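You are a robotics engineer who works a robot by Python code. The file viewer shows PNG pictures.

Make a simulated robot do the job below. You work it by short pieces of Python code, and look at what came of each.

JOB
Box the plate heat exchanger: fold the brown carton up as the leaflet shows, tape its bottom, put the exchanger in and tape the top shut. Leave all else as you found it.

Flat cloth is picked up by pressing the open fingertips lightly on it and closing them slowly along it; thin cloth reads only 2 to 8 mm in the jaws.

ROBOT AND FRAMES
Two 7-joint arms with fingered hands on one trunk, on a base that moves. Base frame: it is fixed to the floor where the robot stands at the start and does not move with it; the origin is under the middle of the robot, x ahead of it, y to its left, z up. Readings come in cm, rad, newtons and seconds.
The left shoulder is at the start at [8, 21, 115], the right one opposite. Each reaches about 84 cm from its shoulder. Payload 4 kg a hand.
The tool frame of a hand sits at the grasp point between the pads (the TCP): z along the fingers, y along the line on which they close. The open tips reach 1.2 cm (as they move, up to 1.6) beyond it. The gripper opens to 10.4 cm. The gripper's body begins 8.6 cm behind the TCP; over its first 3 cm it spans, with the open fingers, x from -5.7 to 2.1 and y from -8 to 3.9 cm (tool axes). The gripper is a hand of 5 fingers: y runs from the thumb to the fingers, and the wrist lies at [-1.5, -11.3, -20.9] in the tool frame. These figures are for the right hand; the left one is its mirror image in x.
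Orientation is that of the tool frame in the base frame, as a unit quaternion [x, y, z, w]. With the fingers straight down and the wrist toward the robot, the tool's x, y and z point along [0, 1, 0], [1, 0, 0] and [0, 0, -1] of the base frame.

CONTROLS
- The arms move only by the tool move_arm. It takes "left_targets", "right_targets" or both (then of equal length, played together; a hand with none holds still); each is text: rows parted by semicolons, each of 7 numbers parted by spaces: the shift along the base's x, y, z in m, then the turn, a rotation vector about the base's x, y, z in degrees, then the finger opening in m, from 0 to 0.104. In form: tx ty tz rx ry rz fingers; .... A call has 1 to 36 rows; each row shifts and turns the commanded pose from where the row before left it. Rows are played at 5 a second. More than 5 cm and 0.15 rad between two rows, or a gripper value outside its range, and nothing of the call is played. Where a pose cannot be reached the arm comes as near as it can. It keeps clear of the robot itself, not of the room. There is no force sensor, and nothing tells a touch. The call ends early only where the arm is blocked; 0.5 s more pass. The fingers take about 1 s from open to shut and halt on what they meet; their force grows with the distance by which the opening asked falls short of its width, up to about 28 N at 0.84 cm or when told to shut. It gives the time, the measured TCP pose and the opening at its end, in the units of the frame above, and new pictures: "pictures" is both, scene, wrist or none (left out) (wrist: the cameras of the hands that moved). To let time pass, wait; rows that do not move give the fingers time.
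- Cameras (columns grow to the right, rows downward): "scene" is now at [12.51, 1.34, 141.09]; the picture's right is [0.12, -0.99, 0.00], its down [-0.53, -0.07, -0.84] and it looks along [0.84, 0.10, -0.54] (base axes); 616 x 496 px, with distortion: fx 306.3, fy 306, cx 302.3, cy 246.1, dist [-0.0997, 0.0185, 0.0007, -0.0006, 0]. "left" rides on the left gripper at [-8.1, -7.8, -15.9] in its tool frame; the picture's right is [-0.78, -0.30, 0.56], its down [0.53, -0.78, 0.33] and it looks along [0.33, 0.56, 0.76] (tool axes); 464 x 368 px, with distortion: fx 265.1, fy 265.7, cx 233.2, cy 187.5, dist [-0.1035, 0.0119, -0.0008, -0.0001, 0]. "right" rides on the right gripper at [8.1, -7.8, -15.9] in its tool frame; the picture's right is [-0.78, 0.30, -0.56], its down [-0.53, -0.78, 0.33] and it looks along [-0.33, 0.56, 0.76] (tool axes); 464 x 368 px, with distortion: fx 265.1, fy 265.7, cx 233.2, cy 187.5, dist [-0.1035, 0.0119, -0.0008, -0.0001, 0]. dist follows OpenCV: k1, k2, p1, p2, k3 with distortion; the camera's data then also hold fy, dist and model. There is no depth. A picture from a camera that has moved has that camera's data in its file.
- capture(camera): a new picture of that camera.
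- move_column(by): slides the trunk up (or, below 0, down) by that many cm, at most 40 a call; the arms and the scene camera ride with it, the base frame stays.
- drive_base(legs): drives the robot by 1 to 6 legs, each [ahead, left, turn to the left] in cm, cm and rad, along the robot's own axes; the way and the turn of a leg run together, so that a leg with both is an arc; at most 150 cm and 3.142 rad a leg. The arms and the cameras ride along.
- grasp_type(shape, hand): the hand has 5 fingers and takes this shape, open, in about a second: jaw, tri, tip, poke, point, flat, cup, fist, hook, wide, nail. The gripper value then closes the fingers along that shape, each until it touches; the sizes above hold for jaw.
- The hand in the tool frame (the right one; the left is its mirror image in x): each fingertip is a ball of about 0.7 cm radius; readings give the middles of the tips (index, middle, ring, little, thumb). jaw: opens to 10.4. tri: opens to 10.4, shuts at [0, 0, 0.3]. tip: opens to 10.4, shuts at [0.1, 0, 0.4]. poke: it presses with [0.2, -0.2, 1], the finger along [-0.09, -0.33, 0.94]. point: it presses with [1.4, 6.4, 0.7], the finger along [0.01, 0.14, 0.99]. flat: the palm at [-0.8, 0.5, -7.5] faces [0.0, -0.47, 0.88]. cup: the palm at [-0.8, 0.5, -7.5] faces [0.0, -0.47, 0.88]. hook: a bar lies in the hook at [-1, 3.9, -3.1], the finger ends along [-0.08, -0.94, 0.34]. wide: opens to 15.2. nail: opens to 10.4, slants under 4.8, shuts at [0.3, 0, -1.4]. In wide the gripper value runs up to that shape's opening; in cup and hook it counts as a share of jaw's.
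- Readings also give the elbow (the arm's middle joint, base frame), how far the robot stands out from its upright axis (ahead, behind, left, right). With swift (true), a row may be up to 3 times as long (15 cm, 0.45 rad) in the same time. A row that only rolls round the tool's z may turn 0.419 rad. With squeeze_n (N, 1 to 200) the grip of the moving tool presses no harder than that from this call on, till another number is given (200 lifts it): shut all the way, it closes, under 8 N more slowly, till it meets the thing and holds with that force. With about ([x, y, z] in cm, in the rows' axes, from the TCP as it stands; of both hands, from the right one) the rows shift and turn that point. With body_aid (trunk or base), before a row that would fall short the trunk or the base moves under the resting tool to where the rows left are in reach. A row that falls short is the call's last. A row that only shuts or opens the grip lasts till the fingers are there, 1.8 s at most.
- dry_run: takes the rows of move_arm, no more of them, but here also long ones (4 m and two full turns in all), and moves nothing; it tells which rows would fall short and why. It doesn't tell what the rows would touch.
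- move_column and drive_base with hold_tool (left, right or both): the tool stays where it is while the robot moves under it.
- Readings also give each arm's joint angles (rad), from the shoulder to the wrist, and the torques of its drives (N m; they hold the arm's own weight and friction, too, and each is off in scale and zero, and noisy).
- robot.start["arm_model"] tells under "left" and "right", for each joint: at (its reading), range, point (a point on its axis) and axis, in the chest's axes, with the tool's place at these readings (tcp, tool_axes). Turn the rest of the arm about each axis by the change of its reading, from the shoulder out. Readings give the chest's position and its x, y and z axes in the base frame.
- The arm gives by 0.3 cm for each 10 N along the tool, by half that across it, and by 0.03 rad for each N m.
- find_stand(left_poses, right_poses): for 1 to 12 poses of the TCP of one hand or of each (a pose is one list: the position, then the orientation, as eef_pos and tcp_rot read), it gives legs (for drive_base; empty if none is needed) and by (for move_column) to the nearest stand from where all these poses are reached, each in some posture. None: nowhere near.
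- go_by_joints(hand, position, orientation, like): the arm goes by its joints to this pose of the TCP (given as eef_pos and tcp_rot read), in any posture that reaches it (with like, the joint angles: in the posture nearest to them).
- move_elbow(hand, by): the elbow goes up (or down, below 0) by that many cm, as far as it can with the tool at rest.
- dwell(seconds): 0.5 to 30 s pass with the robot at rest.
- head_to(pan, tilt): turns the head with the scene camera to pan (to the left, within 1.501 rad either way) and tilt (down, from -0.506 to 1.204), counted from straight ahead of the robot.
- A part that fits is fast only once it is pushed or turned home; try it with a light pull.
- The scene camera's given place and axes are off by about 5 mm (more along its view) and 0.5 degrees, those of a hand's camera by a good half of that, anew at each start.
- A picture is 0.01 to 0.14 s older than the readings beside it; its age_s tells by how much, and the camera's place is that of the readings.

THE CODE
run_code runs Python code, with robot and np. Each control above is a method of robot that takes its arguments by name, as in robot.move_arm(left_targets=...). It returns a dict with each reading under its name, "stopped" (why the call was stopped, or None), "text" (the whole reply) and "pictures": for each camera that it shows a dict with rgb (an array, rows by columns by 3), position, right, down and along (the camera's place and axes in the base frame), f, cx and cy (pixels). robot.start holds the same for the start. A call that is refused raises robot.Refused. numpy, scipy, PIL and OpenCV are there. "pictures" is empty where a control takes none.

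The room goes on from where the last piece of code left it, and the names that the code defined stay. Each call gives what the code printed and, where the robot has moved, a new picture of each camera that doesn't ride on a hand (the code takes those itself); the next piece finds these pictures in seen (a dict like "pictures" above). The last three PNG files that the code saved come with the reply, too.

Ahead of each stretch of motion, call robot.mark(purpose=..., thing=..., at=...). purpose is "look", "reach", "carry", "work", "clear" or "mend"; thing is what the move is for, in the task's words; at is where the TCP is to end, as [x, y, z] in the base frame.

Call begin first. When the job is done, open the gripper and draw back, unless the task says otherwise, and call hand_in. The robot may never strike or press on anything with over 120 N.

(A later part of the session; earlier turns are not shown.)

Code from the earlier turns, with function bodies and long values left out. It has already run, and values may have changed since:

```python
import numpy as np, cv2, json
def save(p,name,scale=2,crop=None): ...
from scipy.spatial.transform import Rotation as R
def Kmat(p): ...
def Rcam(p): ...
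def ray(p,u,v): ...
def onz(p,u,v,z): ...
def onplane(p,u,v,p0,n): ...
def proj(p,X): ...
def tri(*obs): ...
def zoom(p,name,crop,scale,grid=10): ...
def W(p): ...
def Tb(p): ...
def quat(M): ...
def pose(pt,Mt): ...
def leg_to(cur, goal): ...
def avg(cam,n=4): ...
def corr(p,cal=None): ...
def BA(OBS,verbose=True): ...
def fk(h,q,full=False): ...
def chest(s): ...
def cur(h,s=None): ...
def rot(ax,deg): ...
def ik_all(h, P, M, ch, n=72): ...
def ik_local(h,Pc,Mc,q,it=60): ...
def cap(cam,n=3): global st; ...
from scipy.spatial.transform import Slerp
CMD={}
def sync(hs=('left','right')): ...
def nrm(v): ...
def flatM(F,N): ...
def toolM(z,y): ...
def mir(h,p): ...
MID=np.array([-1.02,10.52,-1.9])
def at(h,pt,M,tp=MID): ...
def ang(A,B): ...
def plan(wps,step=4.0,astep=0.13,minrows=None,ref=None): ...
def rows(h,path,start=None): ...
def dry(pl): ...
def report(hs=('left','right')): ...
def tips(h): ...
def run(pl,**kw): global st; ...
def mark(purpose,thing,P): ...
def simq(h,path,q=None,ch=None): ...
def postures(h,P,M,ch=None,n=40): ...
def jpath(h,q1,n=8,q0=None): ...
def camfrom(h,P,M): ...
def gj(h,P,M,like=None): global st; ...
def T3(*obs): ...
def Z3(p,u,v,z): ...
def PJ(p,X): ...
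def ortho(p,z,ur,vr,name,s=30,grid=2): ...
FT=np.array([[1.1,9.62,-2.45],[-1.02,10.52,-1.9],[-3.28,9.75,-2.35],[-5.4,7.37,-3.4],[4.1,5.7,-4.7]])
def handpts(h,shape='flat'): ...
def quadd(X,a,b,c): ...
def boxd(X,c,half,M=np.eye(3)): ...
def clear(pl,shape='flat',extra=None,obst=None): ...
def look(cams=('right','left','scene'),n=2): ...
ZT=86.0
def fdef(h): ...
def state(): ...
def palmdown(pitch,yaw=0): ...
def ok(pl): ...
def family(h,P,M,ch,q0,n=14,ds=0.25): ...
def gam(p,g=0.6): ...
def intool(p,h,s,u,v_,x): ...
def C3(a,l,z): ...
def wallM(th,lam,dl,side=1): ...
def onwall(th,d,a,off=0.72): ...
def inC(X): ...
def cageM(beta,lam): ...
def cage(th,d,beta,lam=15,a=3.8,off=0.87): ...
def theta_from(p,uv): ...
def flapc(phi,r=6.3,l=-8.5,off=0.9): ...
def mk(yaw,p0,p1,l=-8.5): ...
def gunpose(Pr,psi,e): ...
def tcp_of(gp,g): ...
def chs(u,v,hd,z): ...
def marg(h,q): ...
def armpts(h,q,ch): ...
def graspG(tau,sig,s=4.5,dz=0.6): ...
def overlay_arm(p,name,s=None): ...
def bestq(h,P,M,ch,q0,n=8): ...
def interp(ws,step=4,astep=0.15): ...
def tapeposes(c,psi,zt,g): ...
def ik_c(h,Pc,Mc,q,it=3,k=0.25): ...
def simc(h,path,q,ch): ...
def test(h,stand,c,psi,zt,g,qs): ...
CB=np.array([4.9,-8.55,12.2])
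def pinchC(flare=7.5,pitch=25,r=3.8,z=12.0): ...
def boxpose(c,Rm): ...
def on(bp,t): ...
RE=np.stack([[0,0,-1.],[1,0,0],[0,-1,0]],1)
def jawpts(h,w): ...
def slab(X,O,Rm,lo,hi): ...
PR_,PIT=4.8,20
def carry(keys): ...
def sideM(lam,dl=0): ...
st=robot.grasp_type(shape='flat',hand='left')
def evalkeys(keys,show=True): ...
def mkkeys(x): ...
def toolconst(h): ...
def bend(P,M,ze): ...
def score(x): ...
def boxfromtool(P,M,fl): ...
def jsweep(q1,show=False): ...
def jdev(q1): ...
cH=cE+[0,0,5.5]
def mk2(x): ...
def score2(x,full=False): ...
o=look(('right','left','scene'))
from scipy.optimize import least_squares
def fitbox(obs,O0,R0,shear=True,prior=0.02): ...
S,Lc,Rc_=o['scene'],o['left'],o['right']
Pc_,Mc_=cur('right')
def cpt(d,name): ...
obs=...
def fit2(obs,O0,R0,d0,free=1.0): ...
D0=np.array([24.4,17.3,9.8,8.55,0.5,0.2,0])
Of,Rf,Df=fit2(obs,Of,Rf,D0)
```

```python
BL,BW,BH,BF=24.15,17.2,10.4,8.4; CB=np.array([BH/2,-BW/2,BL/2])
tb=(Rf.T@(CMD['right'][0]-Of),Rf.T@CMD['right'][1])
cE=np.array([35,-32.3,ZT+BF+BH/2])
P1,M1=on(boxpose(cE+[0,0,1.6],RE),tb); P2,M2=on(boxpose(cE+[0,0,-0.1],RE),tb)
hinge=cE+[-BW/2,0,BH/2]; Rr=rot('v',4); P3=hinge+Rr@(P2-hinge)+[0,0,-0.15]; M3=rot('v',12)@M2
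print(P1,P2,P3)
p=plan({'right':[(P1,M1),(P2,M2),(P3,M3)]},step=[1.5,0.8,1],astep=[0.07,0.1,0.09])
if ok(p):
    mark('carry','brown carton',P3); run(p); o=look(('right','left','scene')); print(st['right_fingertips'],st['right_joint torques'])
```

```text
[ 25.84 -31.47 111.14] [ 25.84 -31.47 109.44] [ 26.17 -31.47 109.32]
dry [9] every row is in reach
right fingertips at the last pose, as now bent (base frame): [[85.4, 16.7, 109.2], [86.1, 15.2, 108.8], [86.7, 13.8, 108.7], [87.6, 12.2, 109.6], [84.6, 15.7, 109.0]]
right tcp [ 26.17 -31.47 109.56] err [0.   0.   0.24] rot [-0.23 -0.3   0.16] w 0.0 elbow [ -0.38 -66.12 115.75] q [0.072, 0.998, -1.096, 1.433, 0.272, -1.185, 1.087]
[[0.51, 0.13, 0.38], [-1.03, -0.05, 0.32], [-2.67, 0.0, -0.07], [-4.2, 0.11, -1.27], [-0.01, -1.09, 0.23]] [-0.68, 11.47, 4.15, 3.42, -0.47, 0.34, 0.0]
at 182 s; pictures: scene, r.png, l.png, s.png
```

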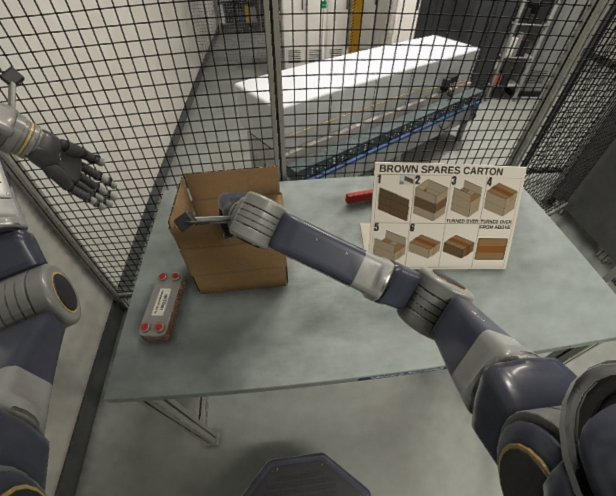

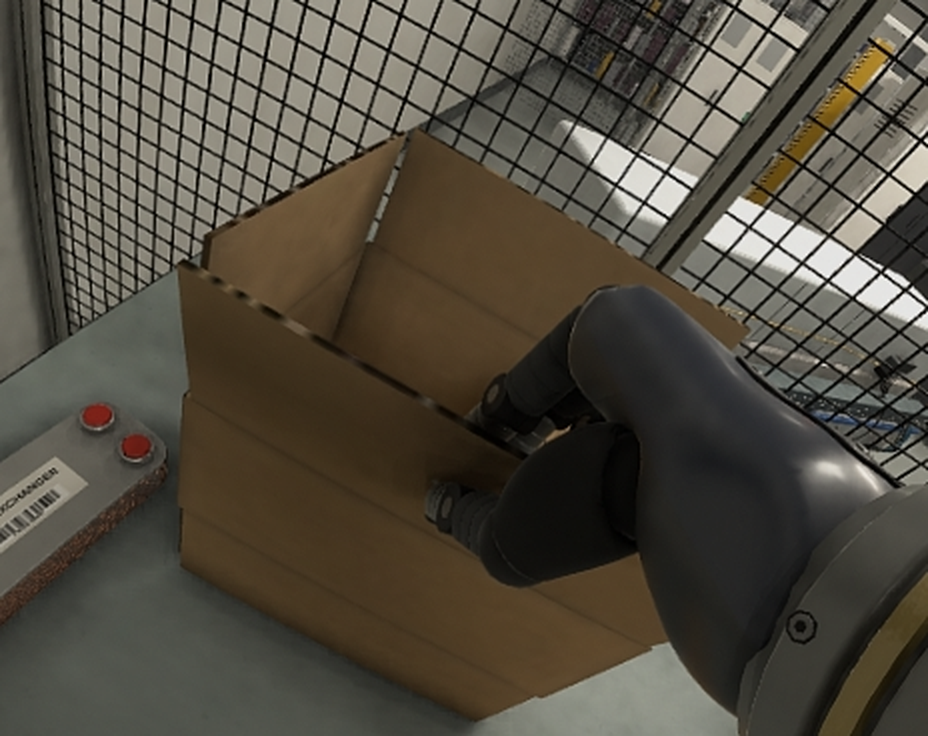

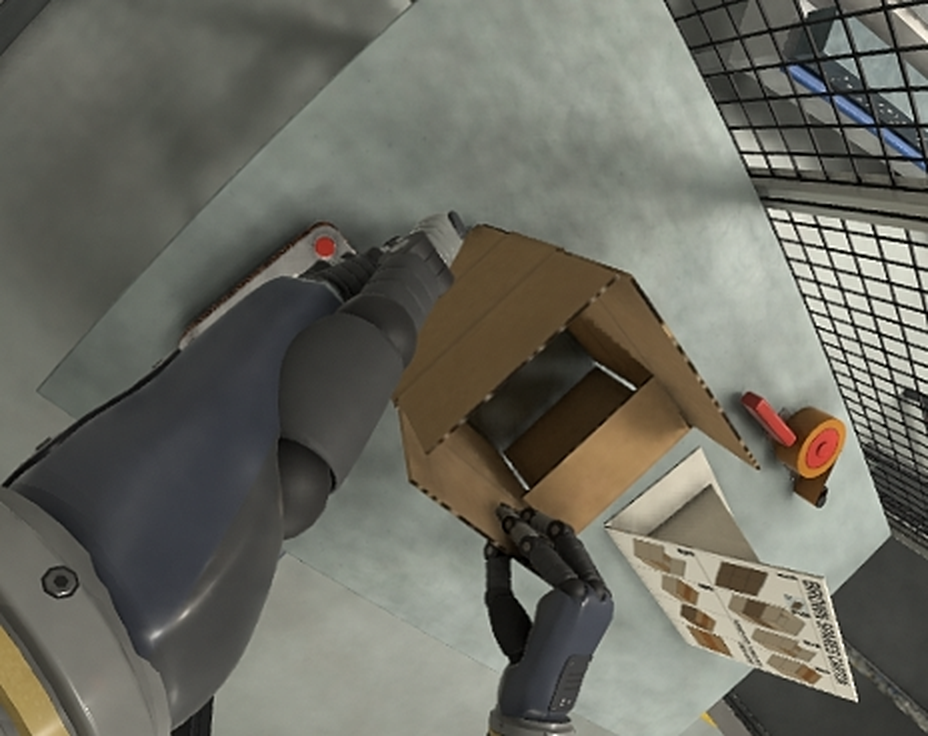

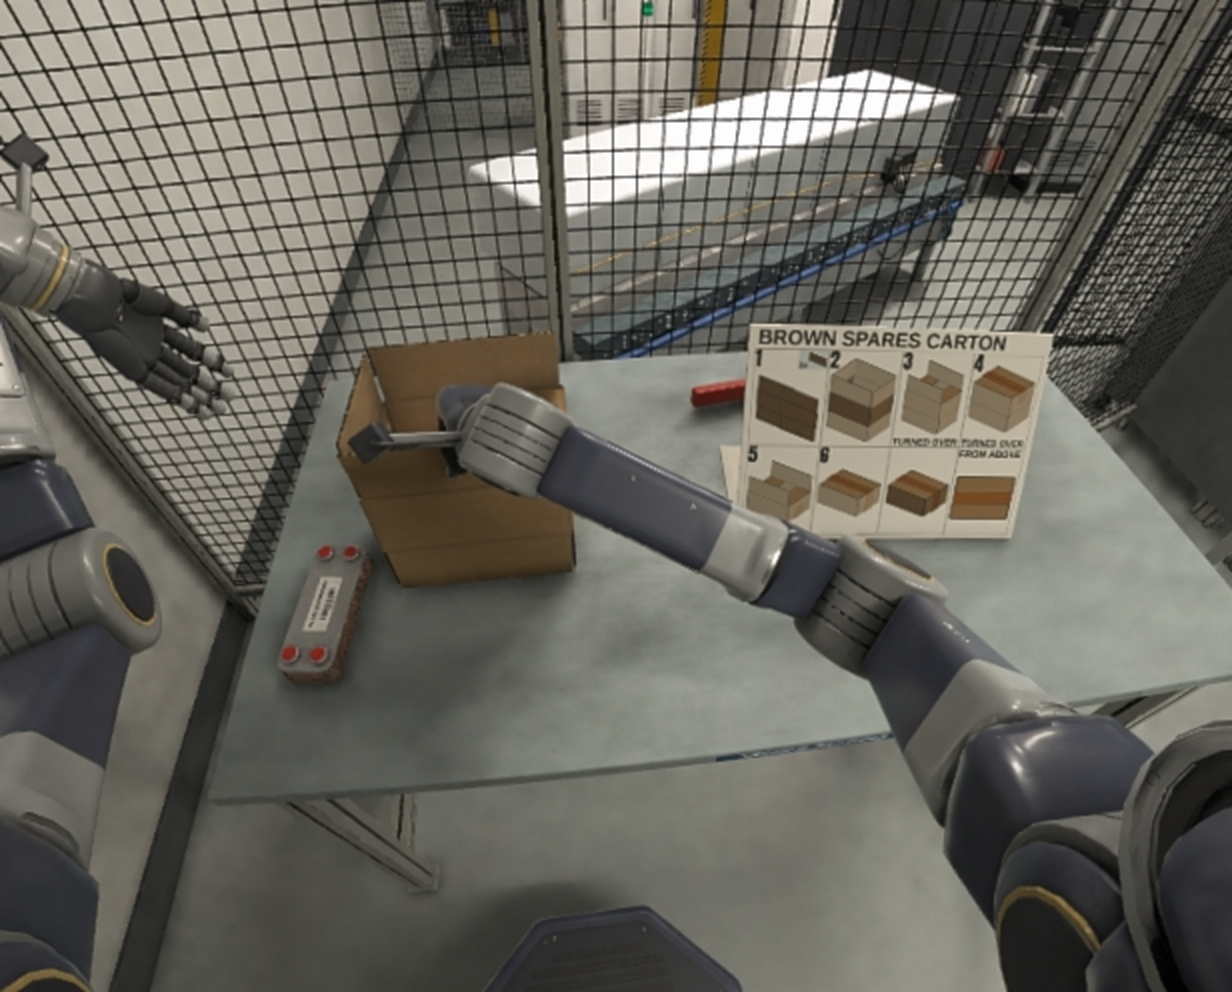

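```python
def ob2(p,**k): return [(p,n,((u+.5)/2-.5,(v+.5)/2-.5)) for n,(u,v) in k.items()]
S,Lc,Rc_=o['scene'],o['left'],o['right']
obs=ob2(S,NlB=(402,586),NrB=(571,571),NlD=(385,552),NrD=(574,531),NlU=(359,499),FlT=(367,350),FrT=(557,332),Frh=(559,386),NlT=(339,458))+ob2(Lc,FlT=(630,272),FrT=(760,469),Frh=(691,427),FlU=(559,249),FlS=(618,277),NlS=(426,453),NlT=(410,481),NlU=(394,404),Flb=(481,225))+ob2(Rc_,NlT=(179,263),NlU=(184,395),NlD=(180,508),NlB=(180,565),NrB=(476,720),NrD=(537,697),NrU=(652,649),FlT=(417,129),FrT=(749,329),FlS=(406,135),NlS=(208,237))
Of,Rf,Df=fit2(obs,*boxpose(cE,RE),np.array([24.15,17.2,10.4,8.4,0.4,0.1,0])); print(Of+Rf@CB,np.degrees(R.from_matrix(Rf@RE.T).as_rotvec()))
for nm in ('FlB','FrB','NlB','NrB','FlU','FrU','NlU','NrU','FlT','NlT'): print(nm,(Of+Rf@cpt(Df,nm)).round(1))
print('tcp in box',Rf.T@(cur('right')[0]-Of))
```

```text
res [ 0.2  1.  -0.  -0.  -1.2  0.  -1.5  1.3 -0.5 -0.3  0.5 -1.6 -0.8 -0.5  0.1 -0.2 -2.  -1.1 -0.4  0.5 -1.6 -1.9 -0.6 -1.3  0.2  0.5 -1.2 -0.9 -1.4  0.3 -1.6
 -1.6 -0.1  0.  -2.7 -0.   0.1  0.3  1.3 -0.3 -0.3 -0.9  0.8  0.5 -0.1  0.2  1.7  0.4  0.2 -0.5  1.4 -0.4  1.2  0.3  0.7 -1.5  0.2  1.1] shear 2.5 dims [24.01 17.16 10.39  8.43  0.38] flaps [9.9 2.1]
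[ 34.89 -32.37  99.41] [0.14 0.16 0.45]
FlB [ 43.4 -20.6  85.8]
FrB [ 43.5 -43.8  85.7]
NlB [ 26.2 -20.7  85.8]
NrB [ 26.4 -44.   85.8]
FlU [ 43.4 -20.2 104.6]
FrU [ 43.6 -44.2 104.6]
NlU [ 26.3 -20.4 104.7]
NrU [ 26.4 -44.4 104.6]
FlT [ 43.8 -20.6 113. ]
NlT [ 24.8 -20.8 113. ]
tcp in box [ -4.92 -17.34  11.08]
at 182 s; pictures: none, as the robot has not moved
```

```python
def flapL(phi,r=6.2,u=37.3,off=0.9,v0=-20.45,z0=104.45):
    f=np.radians(phi); return np.array([u,v0-r*np.sin(f)+off*np.cos(f),z0+r*np.cos(f)+off*np.sin(f)])
def body(h,shape,P=None,M=None,w=0):
    if P is None: P,M=cur(h)
    S=handpts(h,'flat') if shape=='flat' else np.r_[jawpts(h,w),handpts(h,'jaw')]
    return np.c_[P+S[:,:3]@M.T,S[:,3]]
def gap(A,B): return float((np.linalg.norm(A[:,None,:3]-B[None,:,:3],axis=2)-A[:,None,3]-B[None,:,3]).min())
RH=body('right','jaw')
lam=15
w=[at('left',flapL(0,r=6.6,off=3.5),sideM(lam,18)),at('left',flapL(0,r=6.5),sideM(lam,18))]
w+=[at('left',flapL(ph,r=r,off=of),sideM(lam,dl)) for ph,r,of,dl in ((25,6.3,.9,17),(50,6.2,.9,15),(75,6.2,.9,12),(100,6.2,.9,8),(125,6.4,.9,3),(145,6.7,.8,-3),(165,6.8,.5,-8))]
pF=plan({'left':w},step=[3.5,2.5]+[2.6]*5+[2.3,1.5])
NF=lambda X:slab(X,np.array([26.3,-20.7,104.7]),rot('v',-10),[-.15,-23.4,0],[.15,0,8.4]); FF=lambda X:slab(X,np.array([43.4,-20.6,104.7]),rot('v',2),[-.15,-23.4,-10],[.15,0,8.4])
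for x,(P,M,g_) in zip(simq('left',pF['left']),pF['left']):
    B=body('left','flat',P,M); print(x[0].round(2),round(x[1],2),x[2].round(0),'gap %.1f near %.1f far %.1f'%(gap(B,RH),(NF(B[:,:3])-B[:,3]).min(),(FF(B[:,:3])-B[:,3]).min()))
ok(pF)
```

```text
[ 0.36  1.35  0.02  0.7   0.69 -1.9   1.38] 0.01 [  2. -10. 124.] gap 18.7 near 10.2 far 11.2
[ 0.33  1.4   0.04  0.49  0.71 -1.81  1.33] 0.01 [  3. -11. 126.] gap 16.2 near 8.8 far 7.5
[ 0.31  1.44  0.06  0.34  0.74 -1.76  1.3 ] 0.01 [  3. -12. 127.] gap 14.2 near 7.8 far 5.2
[ 0.28  1.41  0.06  0.39  0.74 -1.76  1.33] 0.0 [  3. -12. 126.] gap 12.9 near 7.1 far 4.4
[ 0.26  1.39  0.06  0.44  0.74 -1.77  1.36] 0.0 [  3. -13. 125.] gap 11.7 near 6.7 far 3.9
[ 0.23  1.36  0.06  0.49  0.74 -1.76  1.4 ] 0.0 [  3. -14. 125.] gap 10.3 near 6.4 far 3.7
[ 0.21  1.34  0.05  0.53  0.73 -1.76  1.43] 0.0 [  3. -15. 124.] gap 9.0 near 6.2 far 3.7
[ 0.18  1.31  0.04  0.57  0.72 -1.75  1.46] 0.0 [  3. -15. 123.] gap 7.9 near 6.1 far 3.5
[ 0.15  1.28  0.03  0.61  0.71 -1.73  1.48] 0.0 [  3. -16. 122.] gap 6.9 near 6.0 far 2.9
[ 0.13  1.26  0.02  0.64  0.69 -1.71  1.5 ] 0.0 [  3. -17. 122.] gap 6.2 near 5.7 far 2.3
[ 0.11  1.23  0.    0.66  0.67 -1.69  1.51] 0.0 [  2. -17. 121.] gap 5.8 near 5.5 far 1.9
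[ 0.1   1.2  -0.02  0.68  0.65 -1.66  1.53] 0.0 [  2. -18. 120.] gap 5.5 near 5.2 far 1.9
[ 0.08  1.18 -0.03  0.69  0.63 -1.64  1.54] 0.0 [  2. -18. 119.] gap 5.4 near 4.9 far 1.8
[ 0.07  1.16 -0.06  0.7   0.6  -1.61  1.55] 0.0 [  2. -18. 119.] gap 5.4 near 4.5 far 1.8
[ 0.06  1.14 -0.08  0.71  0.57 -1.59  1.56] 0.0 [  1. -19. 118.] gap 5.3 near 4.2 far 1.8
[ 0.06  1.12 -0.1   0.71  0.53 -1.57  1.58] 0.0 [  1. -19. 118.] gap 5.3 near 4.0 far 1.7
[ 0.05  1.11 -0.13  0.72  0.49 -1.55  1.59] 0.0 [  1. -19. 118.] gap 5.0 near 3.7 far 1.7
[ 0.05  1.1  -0.15  0.72  0.47 -1.53  1.6 ] 0.0 [  1. -19. 117.] gap 4.7 near 3.4 far 1.7
[ 0.06  1.09 -0.17  0.71  0.44 -1.52  1.6 ] 0.0 [  1. -19. 117.] gap 4.8 near 3.3 far 1.6
dry [19] every row is in reach
left fingertips at the last pose, as now bent (base frame): [[94.7, 28.8, 99.6], [92.7, 28.5, 97.9], [90.5, 27.6, 98.3], [88.3, 25.8, 100.2], [96.3, 29.2, 104.7]]
at 182 s; pictures: scene
```

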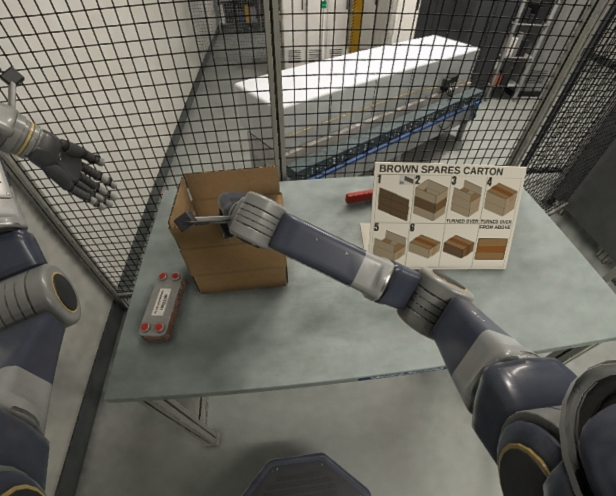

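```python
U_=36.6
w=[at('left',flapL(0,r=6.6,off=3.5,u=U_),sideM(lam,18)),at('left',flapL(0,r=6.5,u=U_),sideM(lam,18))]
w+=[at('left',flapL(ph,r=r,off=of,u=U_),sideM(lam,dl)) for ph,r,of,dl in ((25,6.3,.9,17),(50,6.2,.9,15),(75,6.2,.9,12),(102,6.2,.9,8))]
p=plan({'left':w},step=[3.5,2.5]+[2.0]*4)
if ok(p):
    mark('work','brown carton short flap',w[-1][0]); run(p); o=look(('right','left','scene')); print(fdef('left'))
```

```text
dry [13] every row is in reach
left fingertips at the last pose, as now bent (base frame): [[95.3, 25.1, 105.7], [93.5, 24.5, 103.9], [91.2, 23.9, 104.2], [88.7, 22.7, 106.3], [96.5, 26.7, 110.6]]
left tcp [ 35.15 -31.84 113.26] err [-0.04  0.26  0.04] rot [ 0.7  -0.46  0.11] w 0.0 elbow [  0.88 -18.53 118.41] q [0.079, 1.138, -0.016, 0.778, 0.599, -1.672, 1.55]
[[-0.08, -0.08, 0.34], [0.13, -0.06, 0.48], [-0.03, -0.08, -0.08], [0.11, 0.13, -0.15], [-0.02, -0.04, 0.01]]
at 185 s; pictures: scene, r.png, l.png, s.png
```

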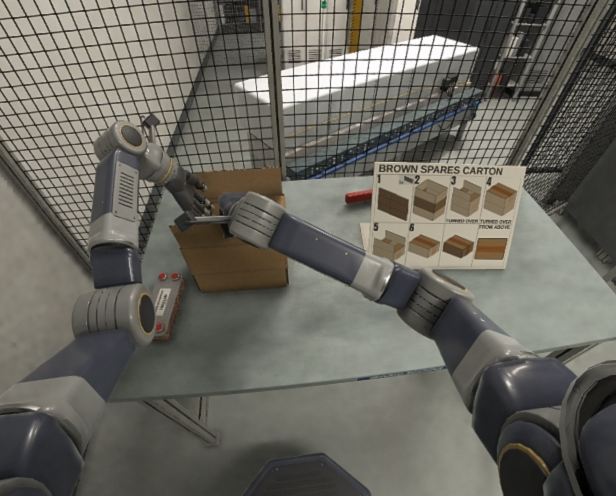

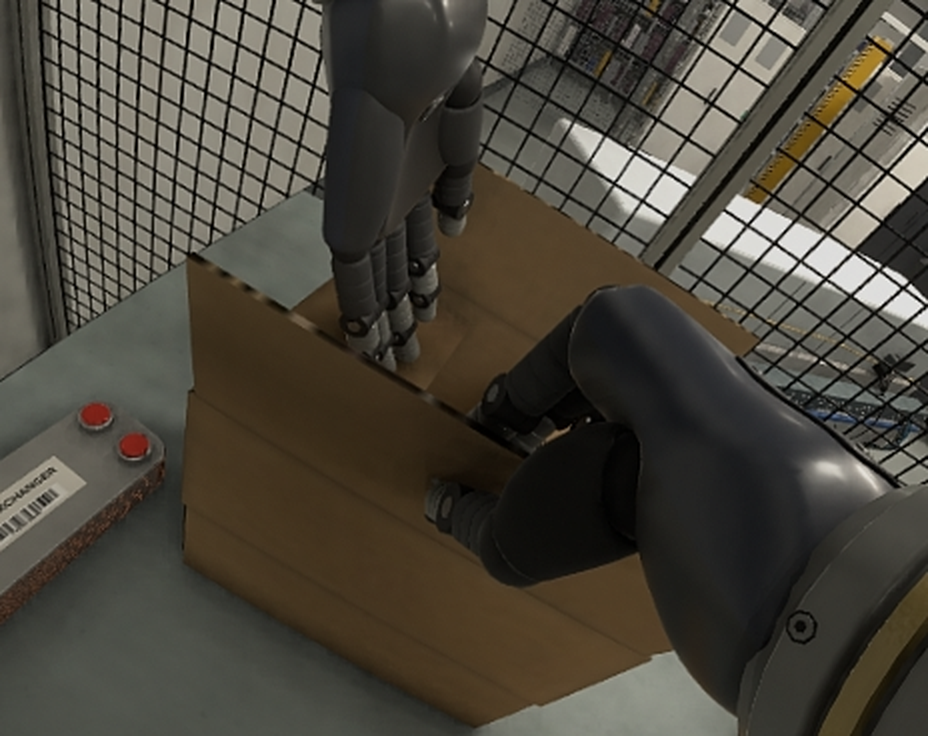

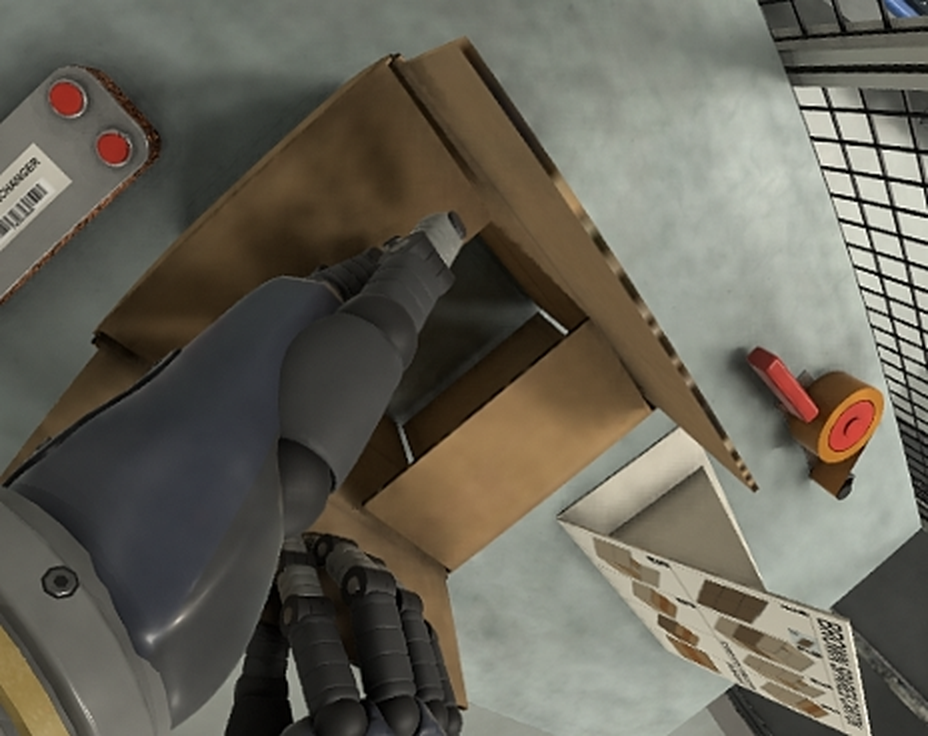

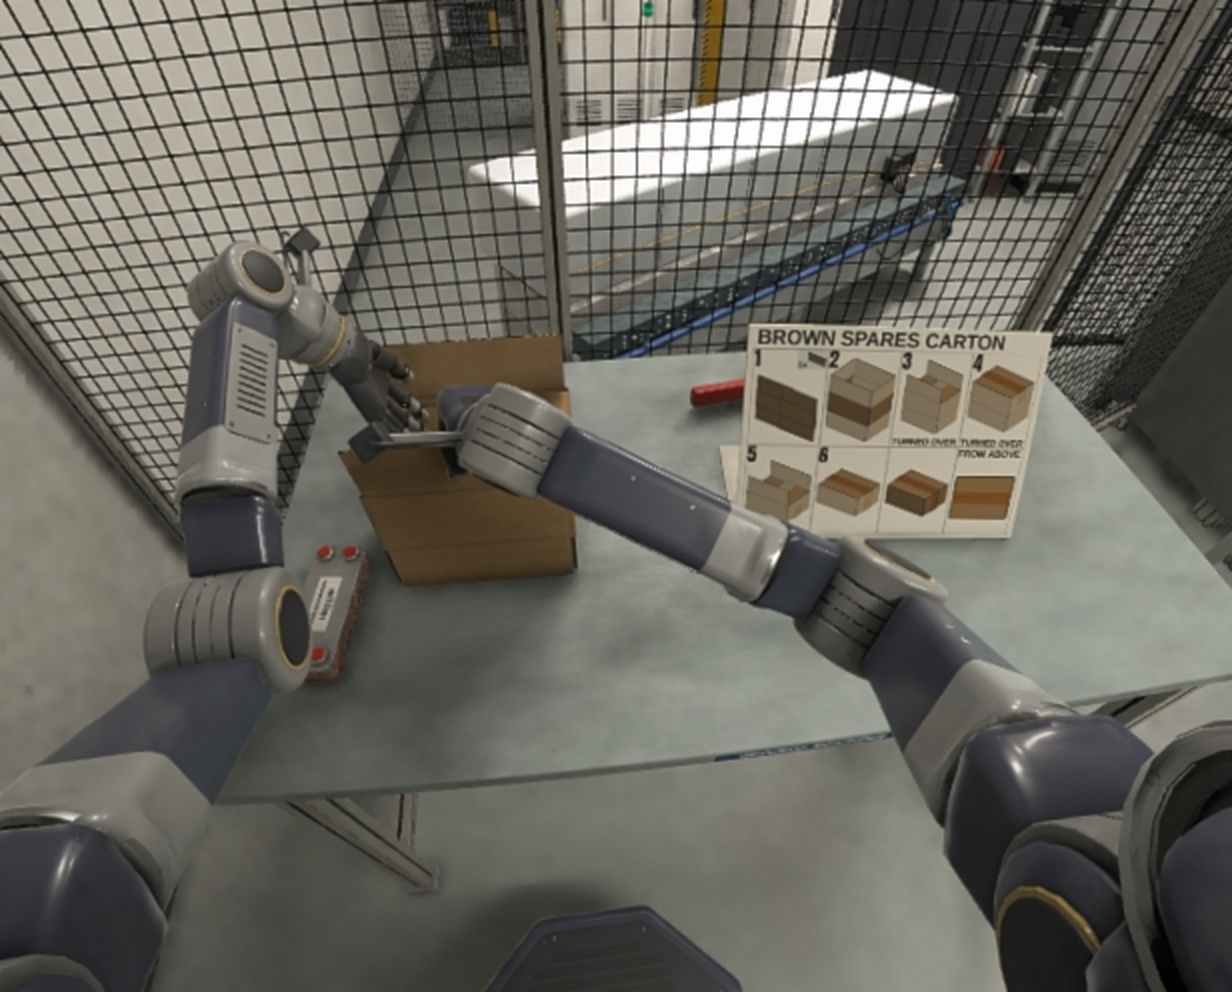

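```python
plG1=o['left']
w=[at('left',flapL(ph,r=r,off=of,u=U_),sideM(lam,dl)) for ph,r,of,dl in ((125,6.4,.8,3),(145,6.7,.6,-3),(165,6.8,.35,-8))]
p=plan({'left':w},step=[2.6,2.3,1.5])
if ok(p):
    run(p); print(fdef('left')); pl=cap('left',1); save(pl,'l0.png',2)
    w=[at('left',flapL(135,r=6.3,off=1.6,u=U_),sideM(lam,0)),at('left',flapL(95,r=5.2,off=2.0,u=U_),sideM(lam+3,6)),at('left',[38,-24,111.5],sideM(lam+6,12))]
    p=plan({'left':w},step=3.2)
    if ok(p):
        mark('clear','brown carton short flap',w[-1][0]); run(p); o=look(('left','scene'))
```

```text
dry [6] every row is in reach
left fingertips at the last pose, as now bent (base frame): [[94.0, 28.7, 99.6], [92.1, 27.8, 97.9], [89.9, 27.4, 98.2], [87.4, 26.1, 100.1], [95.6, 29.1, 104.6]]
left tcp [ 35.59 -30.05 105.23] err [-0.08  0.23 -0.14] rot [ 0.03  0.19 -0.21] w 0.0 elbow [ -0.02 -18.55 116.51] q [0.072, 1.061, -0.169, 0.768, 0.438, -1.55, 1.6]
[[-0.08, -0.08, 0.34], [0.2, 0.02, -0.11], [-0.03, -0.08, -0.08], [0.09, 0.02, -0.02], [-0.02, -0.04, 0.01]]
dry [7] every row is in reach
left fingertips at the last pose, as now bent (base frame): [[95.5, 28.1, 113.3], [93.8, 27.6, 111.3], [91.6, 26.8, 111.5], [88.7, 26.1, 113.0], [96.1, 29.8, 118.3]]
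left tcp [ 35.55 -28.55 120.72] err [ 0.03  0.2  -0.09] rot [-0.08  0.25 -0.27] w 0.0 elbow [  2.14 -16.34 121.14] q [0.148, 1.236, 0.037, 0.785, 0.675, -1.744, 1.491]
at 189 s; pictures: scene, l0.png, l.png, s.png
```

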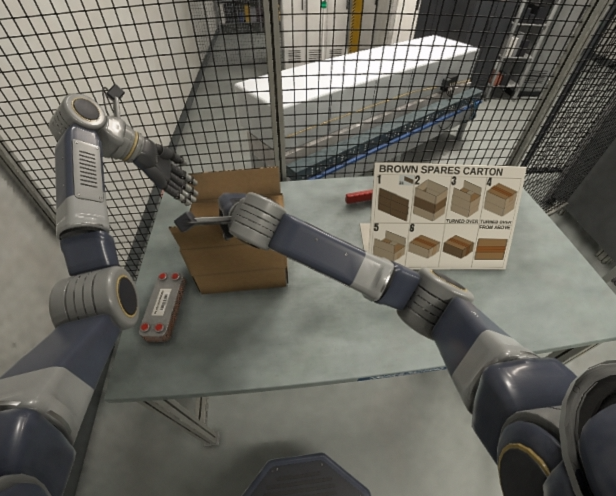

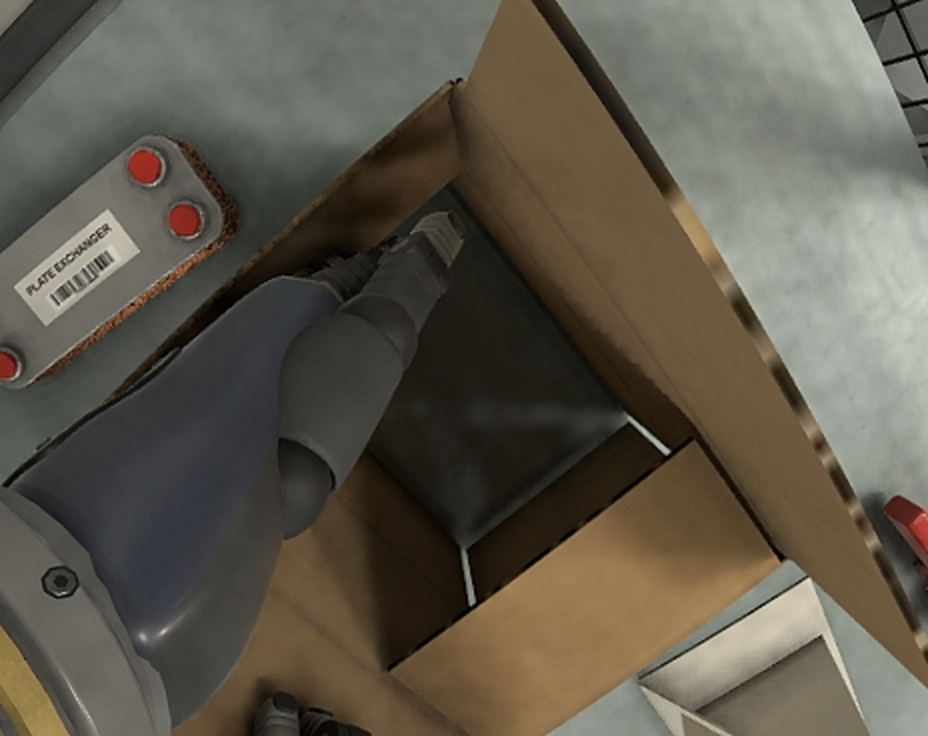

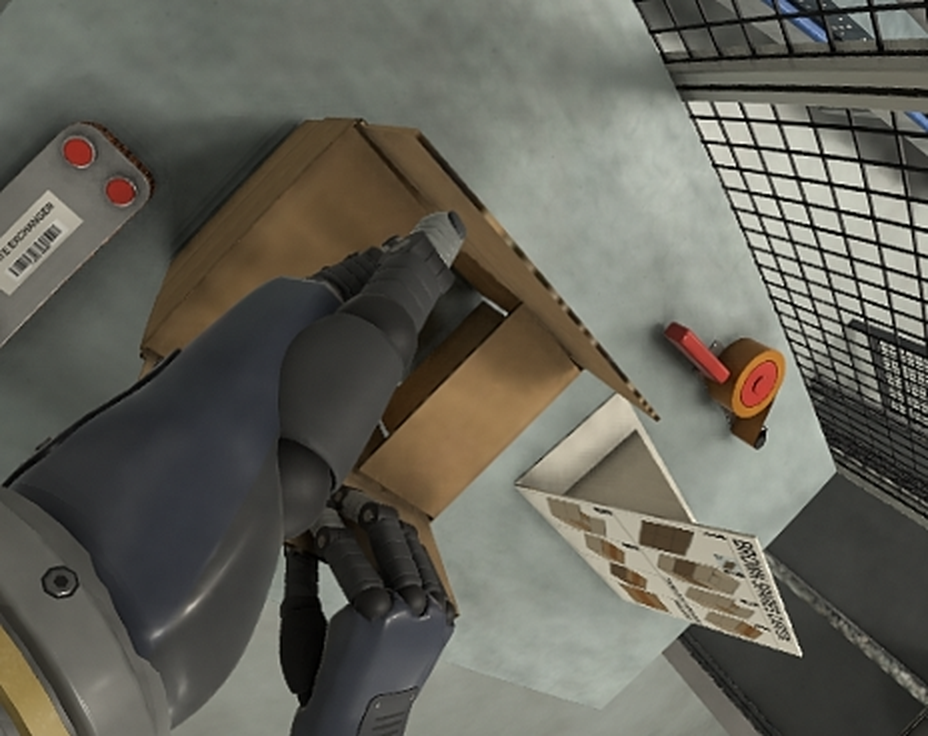

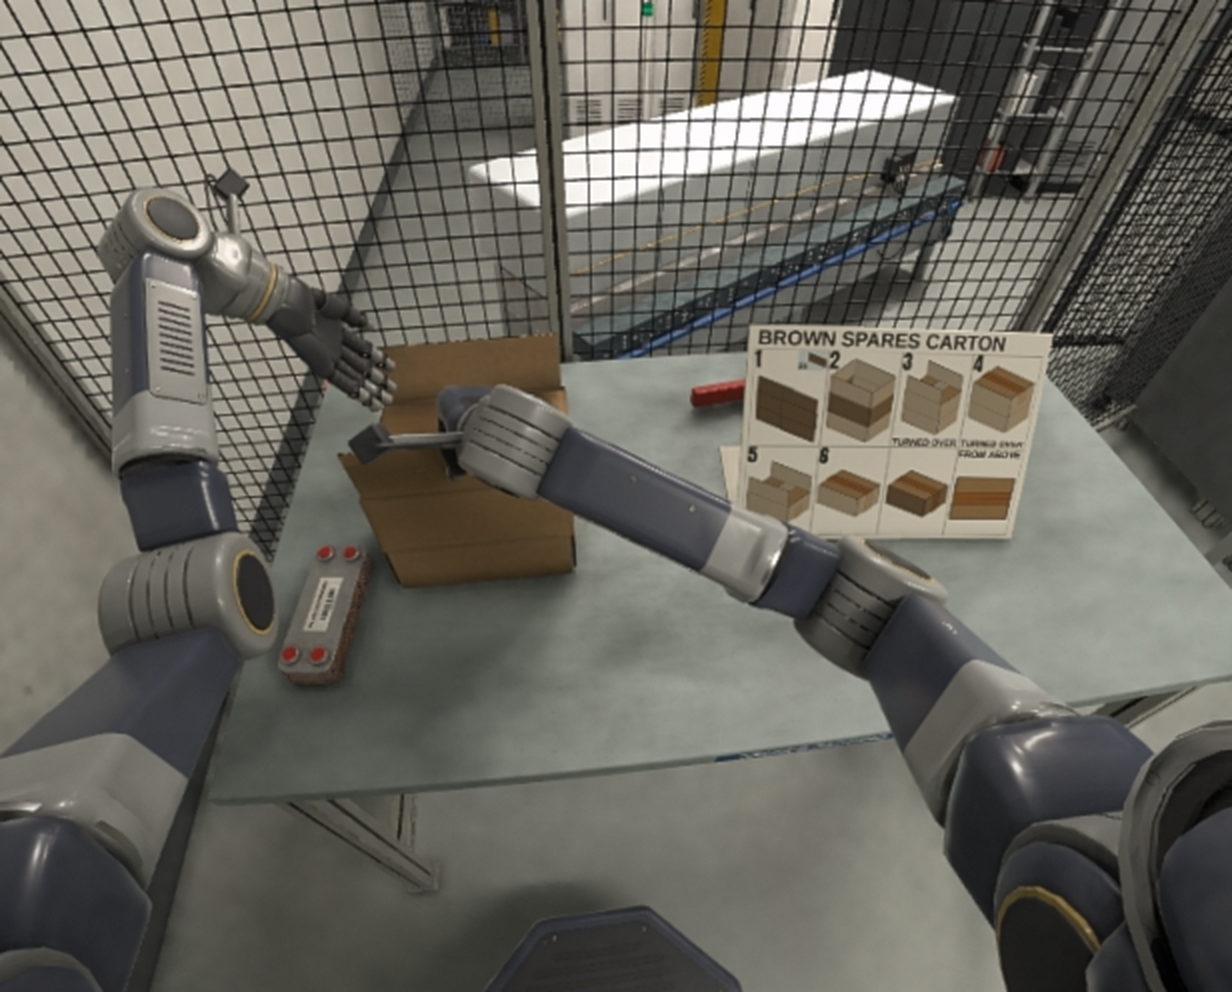

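```python
plG2=o['left']
def dense(h):
    S=[]
    for t in FT[:4]:
        t=np.array(t); k=np.array([t[0]*0.9,2.8,-7.0])
        for a in np.linspace(0,1,18): S.append([*(t+(k-t)*a),0.72+0.25*a])
    S=np.array(S)
    if h=='left': S[:,0]*=-1
    return np.r_[S,handpts(h,'flat')[20:]]
def flapframe(hinge,inward,phi):
    f=np.radians(phi); i=np.array(inward,float); up=np.array([0,0,1.])
    er=up*np.cos(f)+i*np.sin(f); n=-i*np.cos(f)+up*np.sin(f); return np.array(hinge,float),np.stack([er,np.cross(n,er),n],1)
def flapdist(h,P,M,fr,half=(-30,30),ln=8.4):
    S=dense(h); X=P+S[:,:3]@M.T; return (slab(X,fr[0],fr[1],[0,half[0],-.15],[ln,half[1],.15])-S[:,3]).min()
def touch(h,M,hinge,inward,phi,r,pen=0.0,ln=8.4):
    fr=flapframe(hinge,inward,phi)
    for o_ in np.arange(7,0,-0.04):
        P,_=at(h,fr[0]+fr[1]@[r,0,o_],M)
        if flapdist(h,P,M,fr,ln=ln)<0.02: break
    return P-fr[1][:,2]*pen,M
HF=np.array([43.35,-24.5,104.7]); IN=[-1,0,0]
K=[(0,6.9,44,-12),(15,6.7,46,-12),(30,6.4,49,-12),(48,6.0,53,-12),(66,5.6,57,-12),(80,5.4,60,-12),(90,5.3,62,-12)]
wf=[touch('left',palmdown(pt,yw),HF,IN,ph,r) for ph,r,pt,yw in K]
for P,M in wf: print((P+M@mir('left',MID)).round(1),(P+M@[1.5,-11.3,-20.9]).round(1))
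M0=CMD['left'][1]; S_=Slerp([0,1],R.from_matrix([M0,wf[0][1]]))
wr=[at('left',[40,-23.5,116.5],S_(0.4).as_matrix()),(wf[0][0]+[-1,0,4.2],S_(0.9).as_matrix()),(wf[0][0]+[0.4,0,0.9],wf[0][1])]
pR=plan({'left':wr+wf},step=[3,3,2]+[2]*7,astep=0.13)
fr0=flapframe(HF,IN,0)
for x,(P,M,g_) in zip(simq('left',pR['left']),pR['left']):
    B=body('left','flat',P,M); print(x[0].round(2),round(x[1],2),x[2].round(0),'gap %.1f near %.1f far0 %.1f'%(gap(B,RH),(NF(B[:,:3])-B[:,3]).min(),flapdist('left',P,M,fr0)))
ok(pR)
```

```text
[ 46.2 -24.5 111.6] [ 30.9 -20.7 135.9]
[ 43.6 -24.5 111.7] [ 29.1 -20.9 136.5]
[ 41.4 -24.5 111. ] [ 28.2 -21.2 136.5]
[ 39.5 -24.5 109.4] [ 28.  -21.6 135.8]
[ 38.6 -24.5 107.8] [ 29. -22. 135.]
[ 38.2 -24.5 106.5] [ 30.  -22.3 134.2]
[ 38.1 -24.5 105.6] [ 30.8 -22.5 133.5]
[ 0.15  1.28  0.    0.75  0.67 -1.76  1.39] 0.0 [  3. -16. 122.] gap 7.9 near 7.0 far0 3.1
[ 0.16  1.31 -0.03  0.73  0.67 -1.79  1.29] 0.0 [  3. -16. 123.] gap 8.6 near 7.4 far0 3.4
[ 0.16  1.34 -0.07  0.71  0.66 -1.81  1.2 ] 0.0 [  3. -16. 124.] gap 9.3 near 8.0 far0 3.9
[ 0.16  1.37 -0.1   0.69  0.66 -1.82  1.1 ] 0.0 [  3. -16. 125.] gap 10.1 near 8.7 far0 4.1
[ 0.15  1.4  -0.14  0.67  0.65 -1.82  0.99] 0.0 [  4. -16. 126.] gap 10.8 near 9.6 far0 4.0
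[ 0.14  1.43 -0.18  0.63  0.64 -1.82  0.89] 0.0 [  4. -16. 127.] gap 11.5 near 10.6 far0 3.9
[ 0.14  1.46 -0.21  0.6   0.63 -1.81  0.78] 0.0 [  4. -16. 128.] gap 12.4 near 11.6 far0 3.9
[ 0.14  1.48 -0.24  0.57  0.62 -1.79  0.68] 0.0 [  4. -16. 128.] gap 13.3 near 12.7 far0 3.8
[ 0.14  1.49 -0.28  0.54  0.61 -1.77  0.56] 0.0 [  4. -16. 129.] gap 14.0 near 13.7 far0 3.6
[ 0.14  1.5  -0.31  0.53  0.6  -1.75  0.45] 0.0 [  4. -16. 129.] gap 13.8 near 14.6 far0 3.3
[ 0.14  1.49 -0.34  0.52  0.59 -1.72  0.35] 0.0 [  4. -16. 129.] gap 13.6 near 15.4 far0 3.0
[ 0.15  1.48 -0.37  0.53  0.58 -1.69  0.25] 0.0 [  4. -16. 128.] gap 13.1 near 16.0 far0 2.6
[ 0.15  1.46 -0.4   0.54  0.57 -1.66  0.15] 0.0 [  4. -16. 128.] gap 12.5 near 16.2 far0 2.2
[ 0.14  1.44 -0.43  0.57  0.55 -1.63  0.07] 0.0 [  4. -16. 127.] gap 11.6 near 15.5 far0 2.0
[ 0.13  1.42 -0.46  0.55  0.54 -1.57 -0.01] 0.0 [  4. -16. 127.] gap 10.7 near 14.6 far0 1.6
[ 0.12  1.39 -0.48  0.56  0.53 -1.52 -0.07] 0.0 [  4. -16. 126.] gap 9.8 near 13.4 far0 0.9
[ 0.13  1.36 -0.49  0.6   0.53 -1.52 -0.06] 0.0 [  3. -16. 125.] gap 9.1 near 12.5 far0 0.0
[ 0.15  1.34 -0.49  0.67  0.53 -1.57 -0.05] 0.0 [  3. -15. 124.] gap 8.5 near 12.0 far0 -0.7
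[ 0.16  1.31 -0.49  0.75  0.53 -1.63 -0.02] 0.0 [  3. -15. 123.] gap 7.7 near 11.2 far0 -0.7
[ 0.17  1.29 -0.49  0.78  0.53 -1.68 -0.01] 0.01 [  3. -15. 123.] gap 7.0 near 10.6 far0 -0.1
[ 0.18  1.28 -0.5   0.82  0.53 -1.72 -0.  ] 0.01 [  2. -15. 123.] gap 6.2 near 9.7 far0 1.1
[ 0.18  1.26 -0.51  0.83  0.53 -1.78  0.01] 0.0 [  2. -15. 122.] gap 4.5 near 8.0 far0 3.0
[ 0.16  1.28 -0.52  0.76  0.53 -1.8   0.  ] 0.0 [  2. -15. 122.] gap 3.8 near 7.2 far0 3.9
[ 0.14  1.3  -0.52  0.69  0.53 -1.8  -0.01] 0.0 [  3. -16. 123.] gap 3.4 near 6.8 far0 4.2
[ 0.12  1.32 -0.53  0.62  0.53 -1.8  -0.03] 0.0 [  3. -16. 124.] gap 3.3 near 6.6 far0 4.3
dry [25] every row is in reach
left fingertips at the last pose, as now bent (base frame): [[93.8, 24.7, 106.4], [94.3, 27.2, 105.4], [93.4, 29.2, 106.3], [91.7, 31.2, 108.5], [92.6, 21.6, 110.5]]
at 189 s; pictures: scene
```

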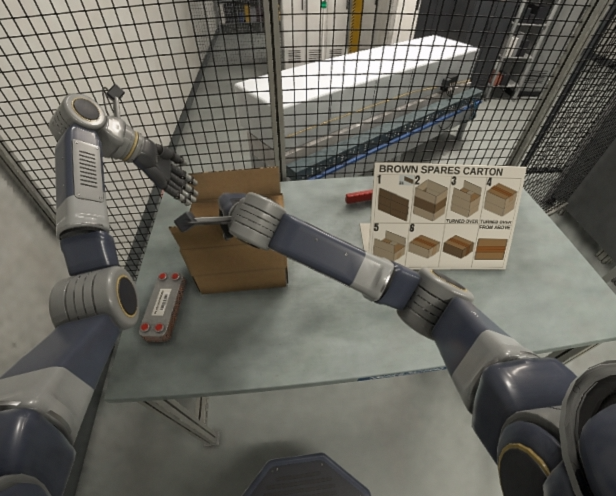

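```python
p=plan({'left':wr},step=[3,3,2],astep=0.14)
if ok(p):
    mark('reach','brown carton long flap',wr[-1][0]); run(p)
    wf2=wf[1:]+[(wf[-1][0]+[0,0,-0.45],wf[-1][1])]
    p=plan({'left':wf2},step=2.0)
    if ok(p):
        mark('work','brown carton long flap',wf2[-1][0]); run(p); o=look(('right','left','scene')); print(fdef('left'),tips('left')[1],st['left_joint torques'])
```

```text
dry [15] every row is in reach
left fingertips at the last pose, as now bent (base frame): [[101.5, 27.8, 113.1], [102.3, 30.2, 112.4], [101.1, 32.3, 113.1], [98.9, 34.1, 114.8], [99.1, 24.5, 116.5]]
left tcp [ 35.9  -23.04 113.53] err [-0.12  0.24 -0.02] rot [-0.22 -0.02  0.11] w 0.0 elbow [  3.08 -15.8  125.46] q [0.141, 1.381, -0.504, 0.606, 0.55, -1.539, -0.058]
dry [9] every row is in reach
left fingertips at the last pose, as now bent (base frame): [[93.8, 24.7, 106.0], [94.3, 27.1, 105.0], [93.4, 29.2, 105.9], [91.7, 31.2, 108.1], [92.6, 21.6, 110.1]]
left tcp [ 28.27 -23.13 109.68] err [0.01 0.33 0.26] rot [-0.29 -1.34 -0.05] w 0.0 elbow [  2.71 -15.73 122.9 ] q [0.138, 1.293, -0.536, 0.675, 0.541, -1.799, -0.014]
[[-0.12, 0.0, 0.02], [0.03, -0.11, -0.35], [-0.03, -0.08, -0.08], [0.2, 0.03, -0.16], [-0.02, -0.04, 0.01]] [ 38.41 -24.22 105.89] [-0.81, 14.7, -0.55, 3.52, 0.1, -0.11, 0.0]
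at 195 s; pictures: scene, r.png, l.png, s.png
```

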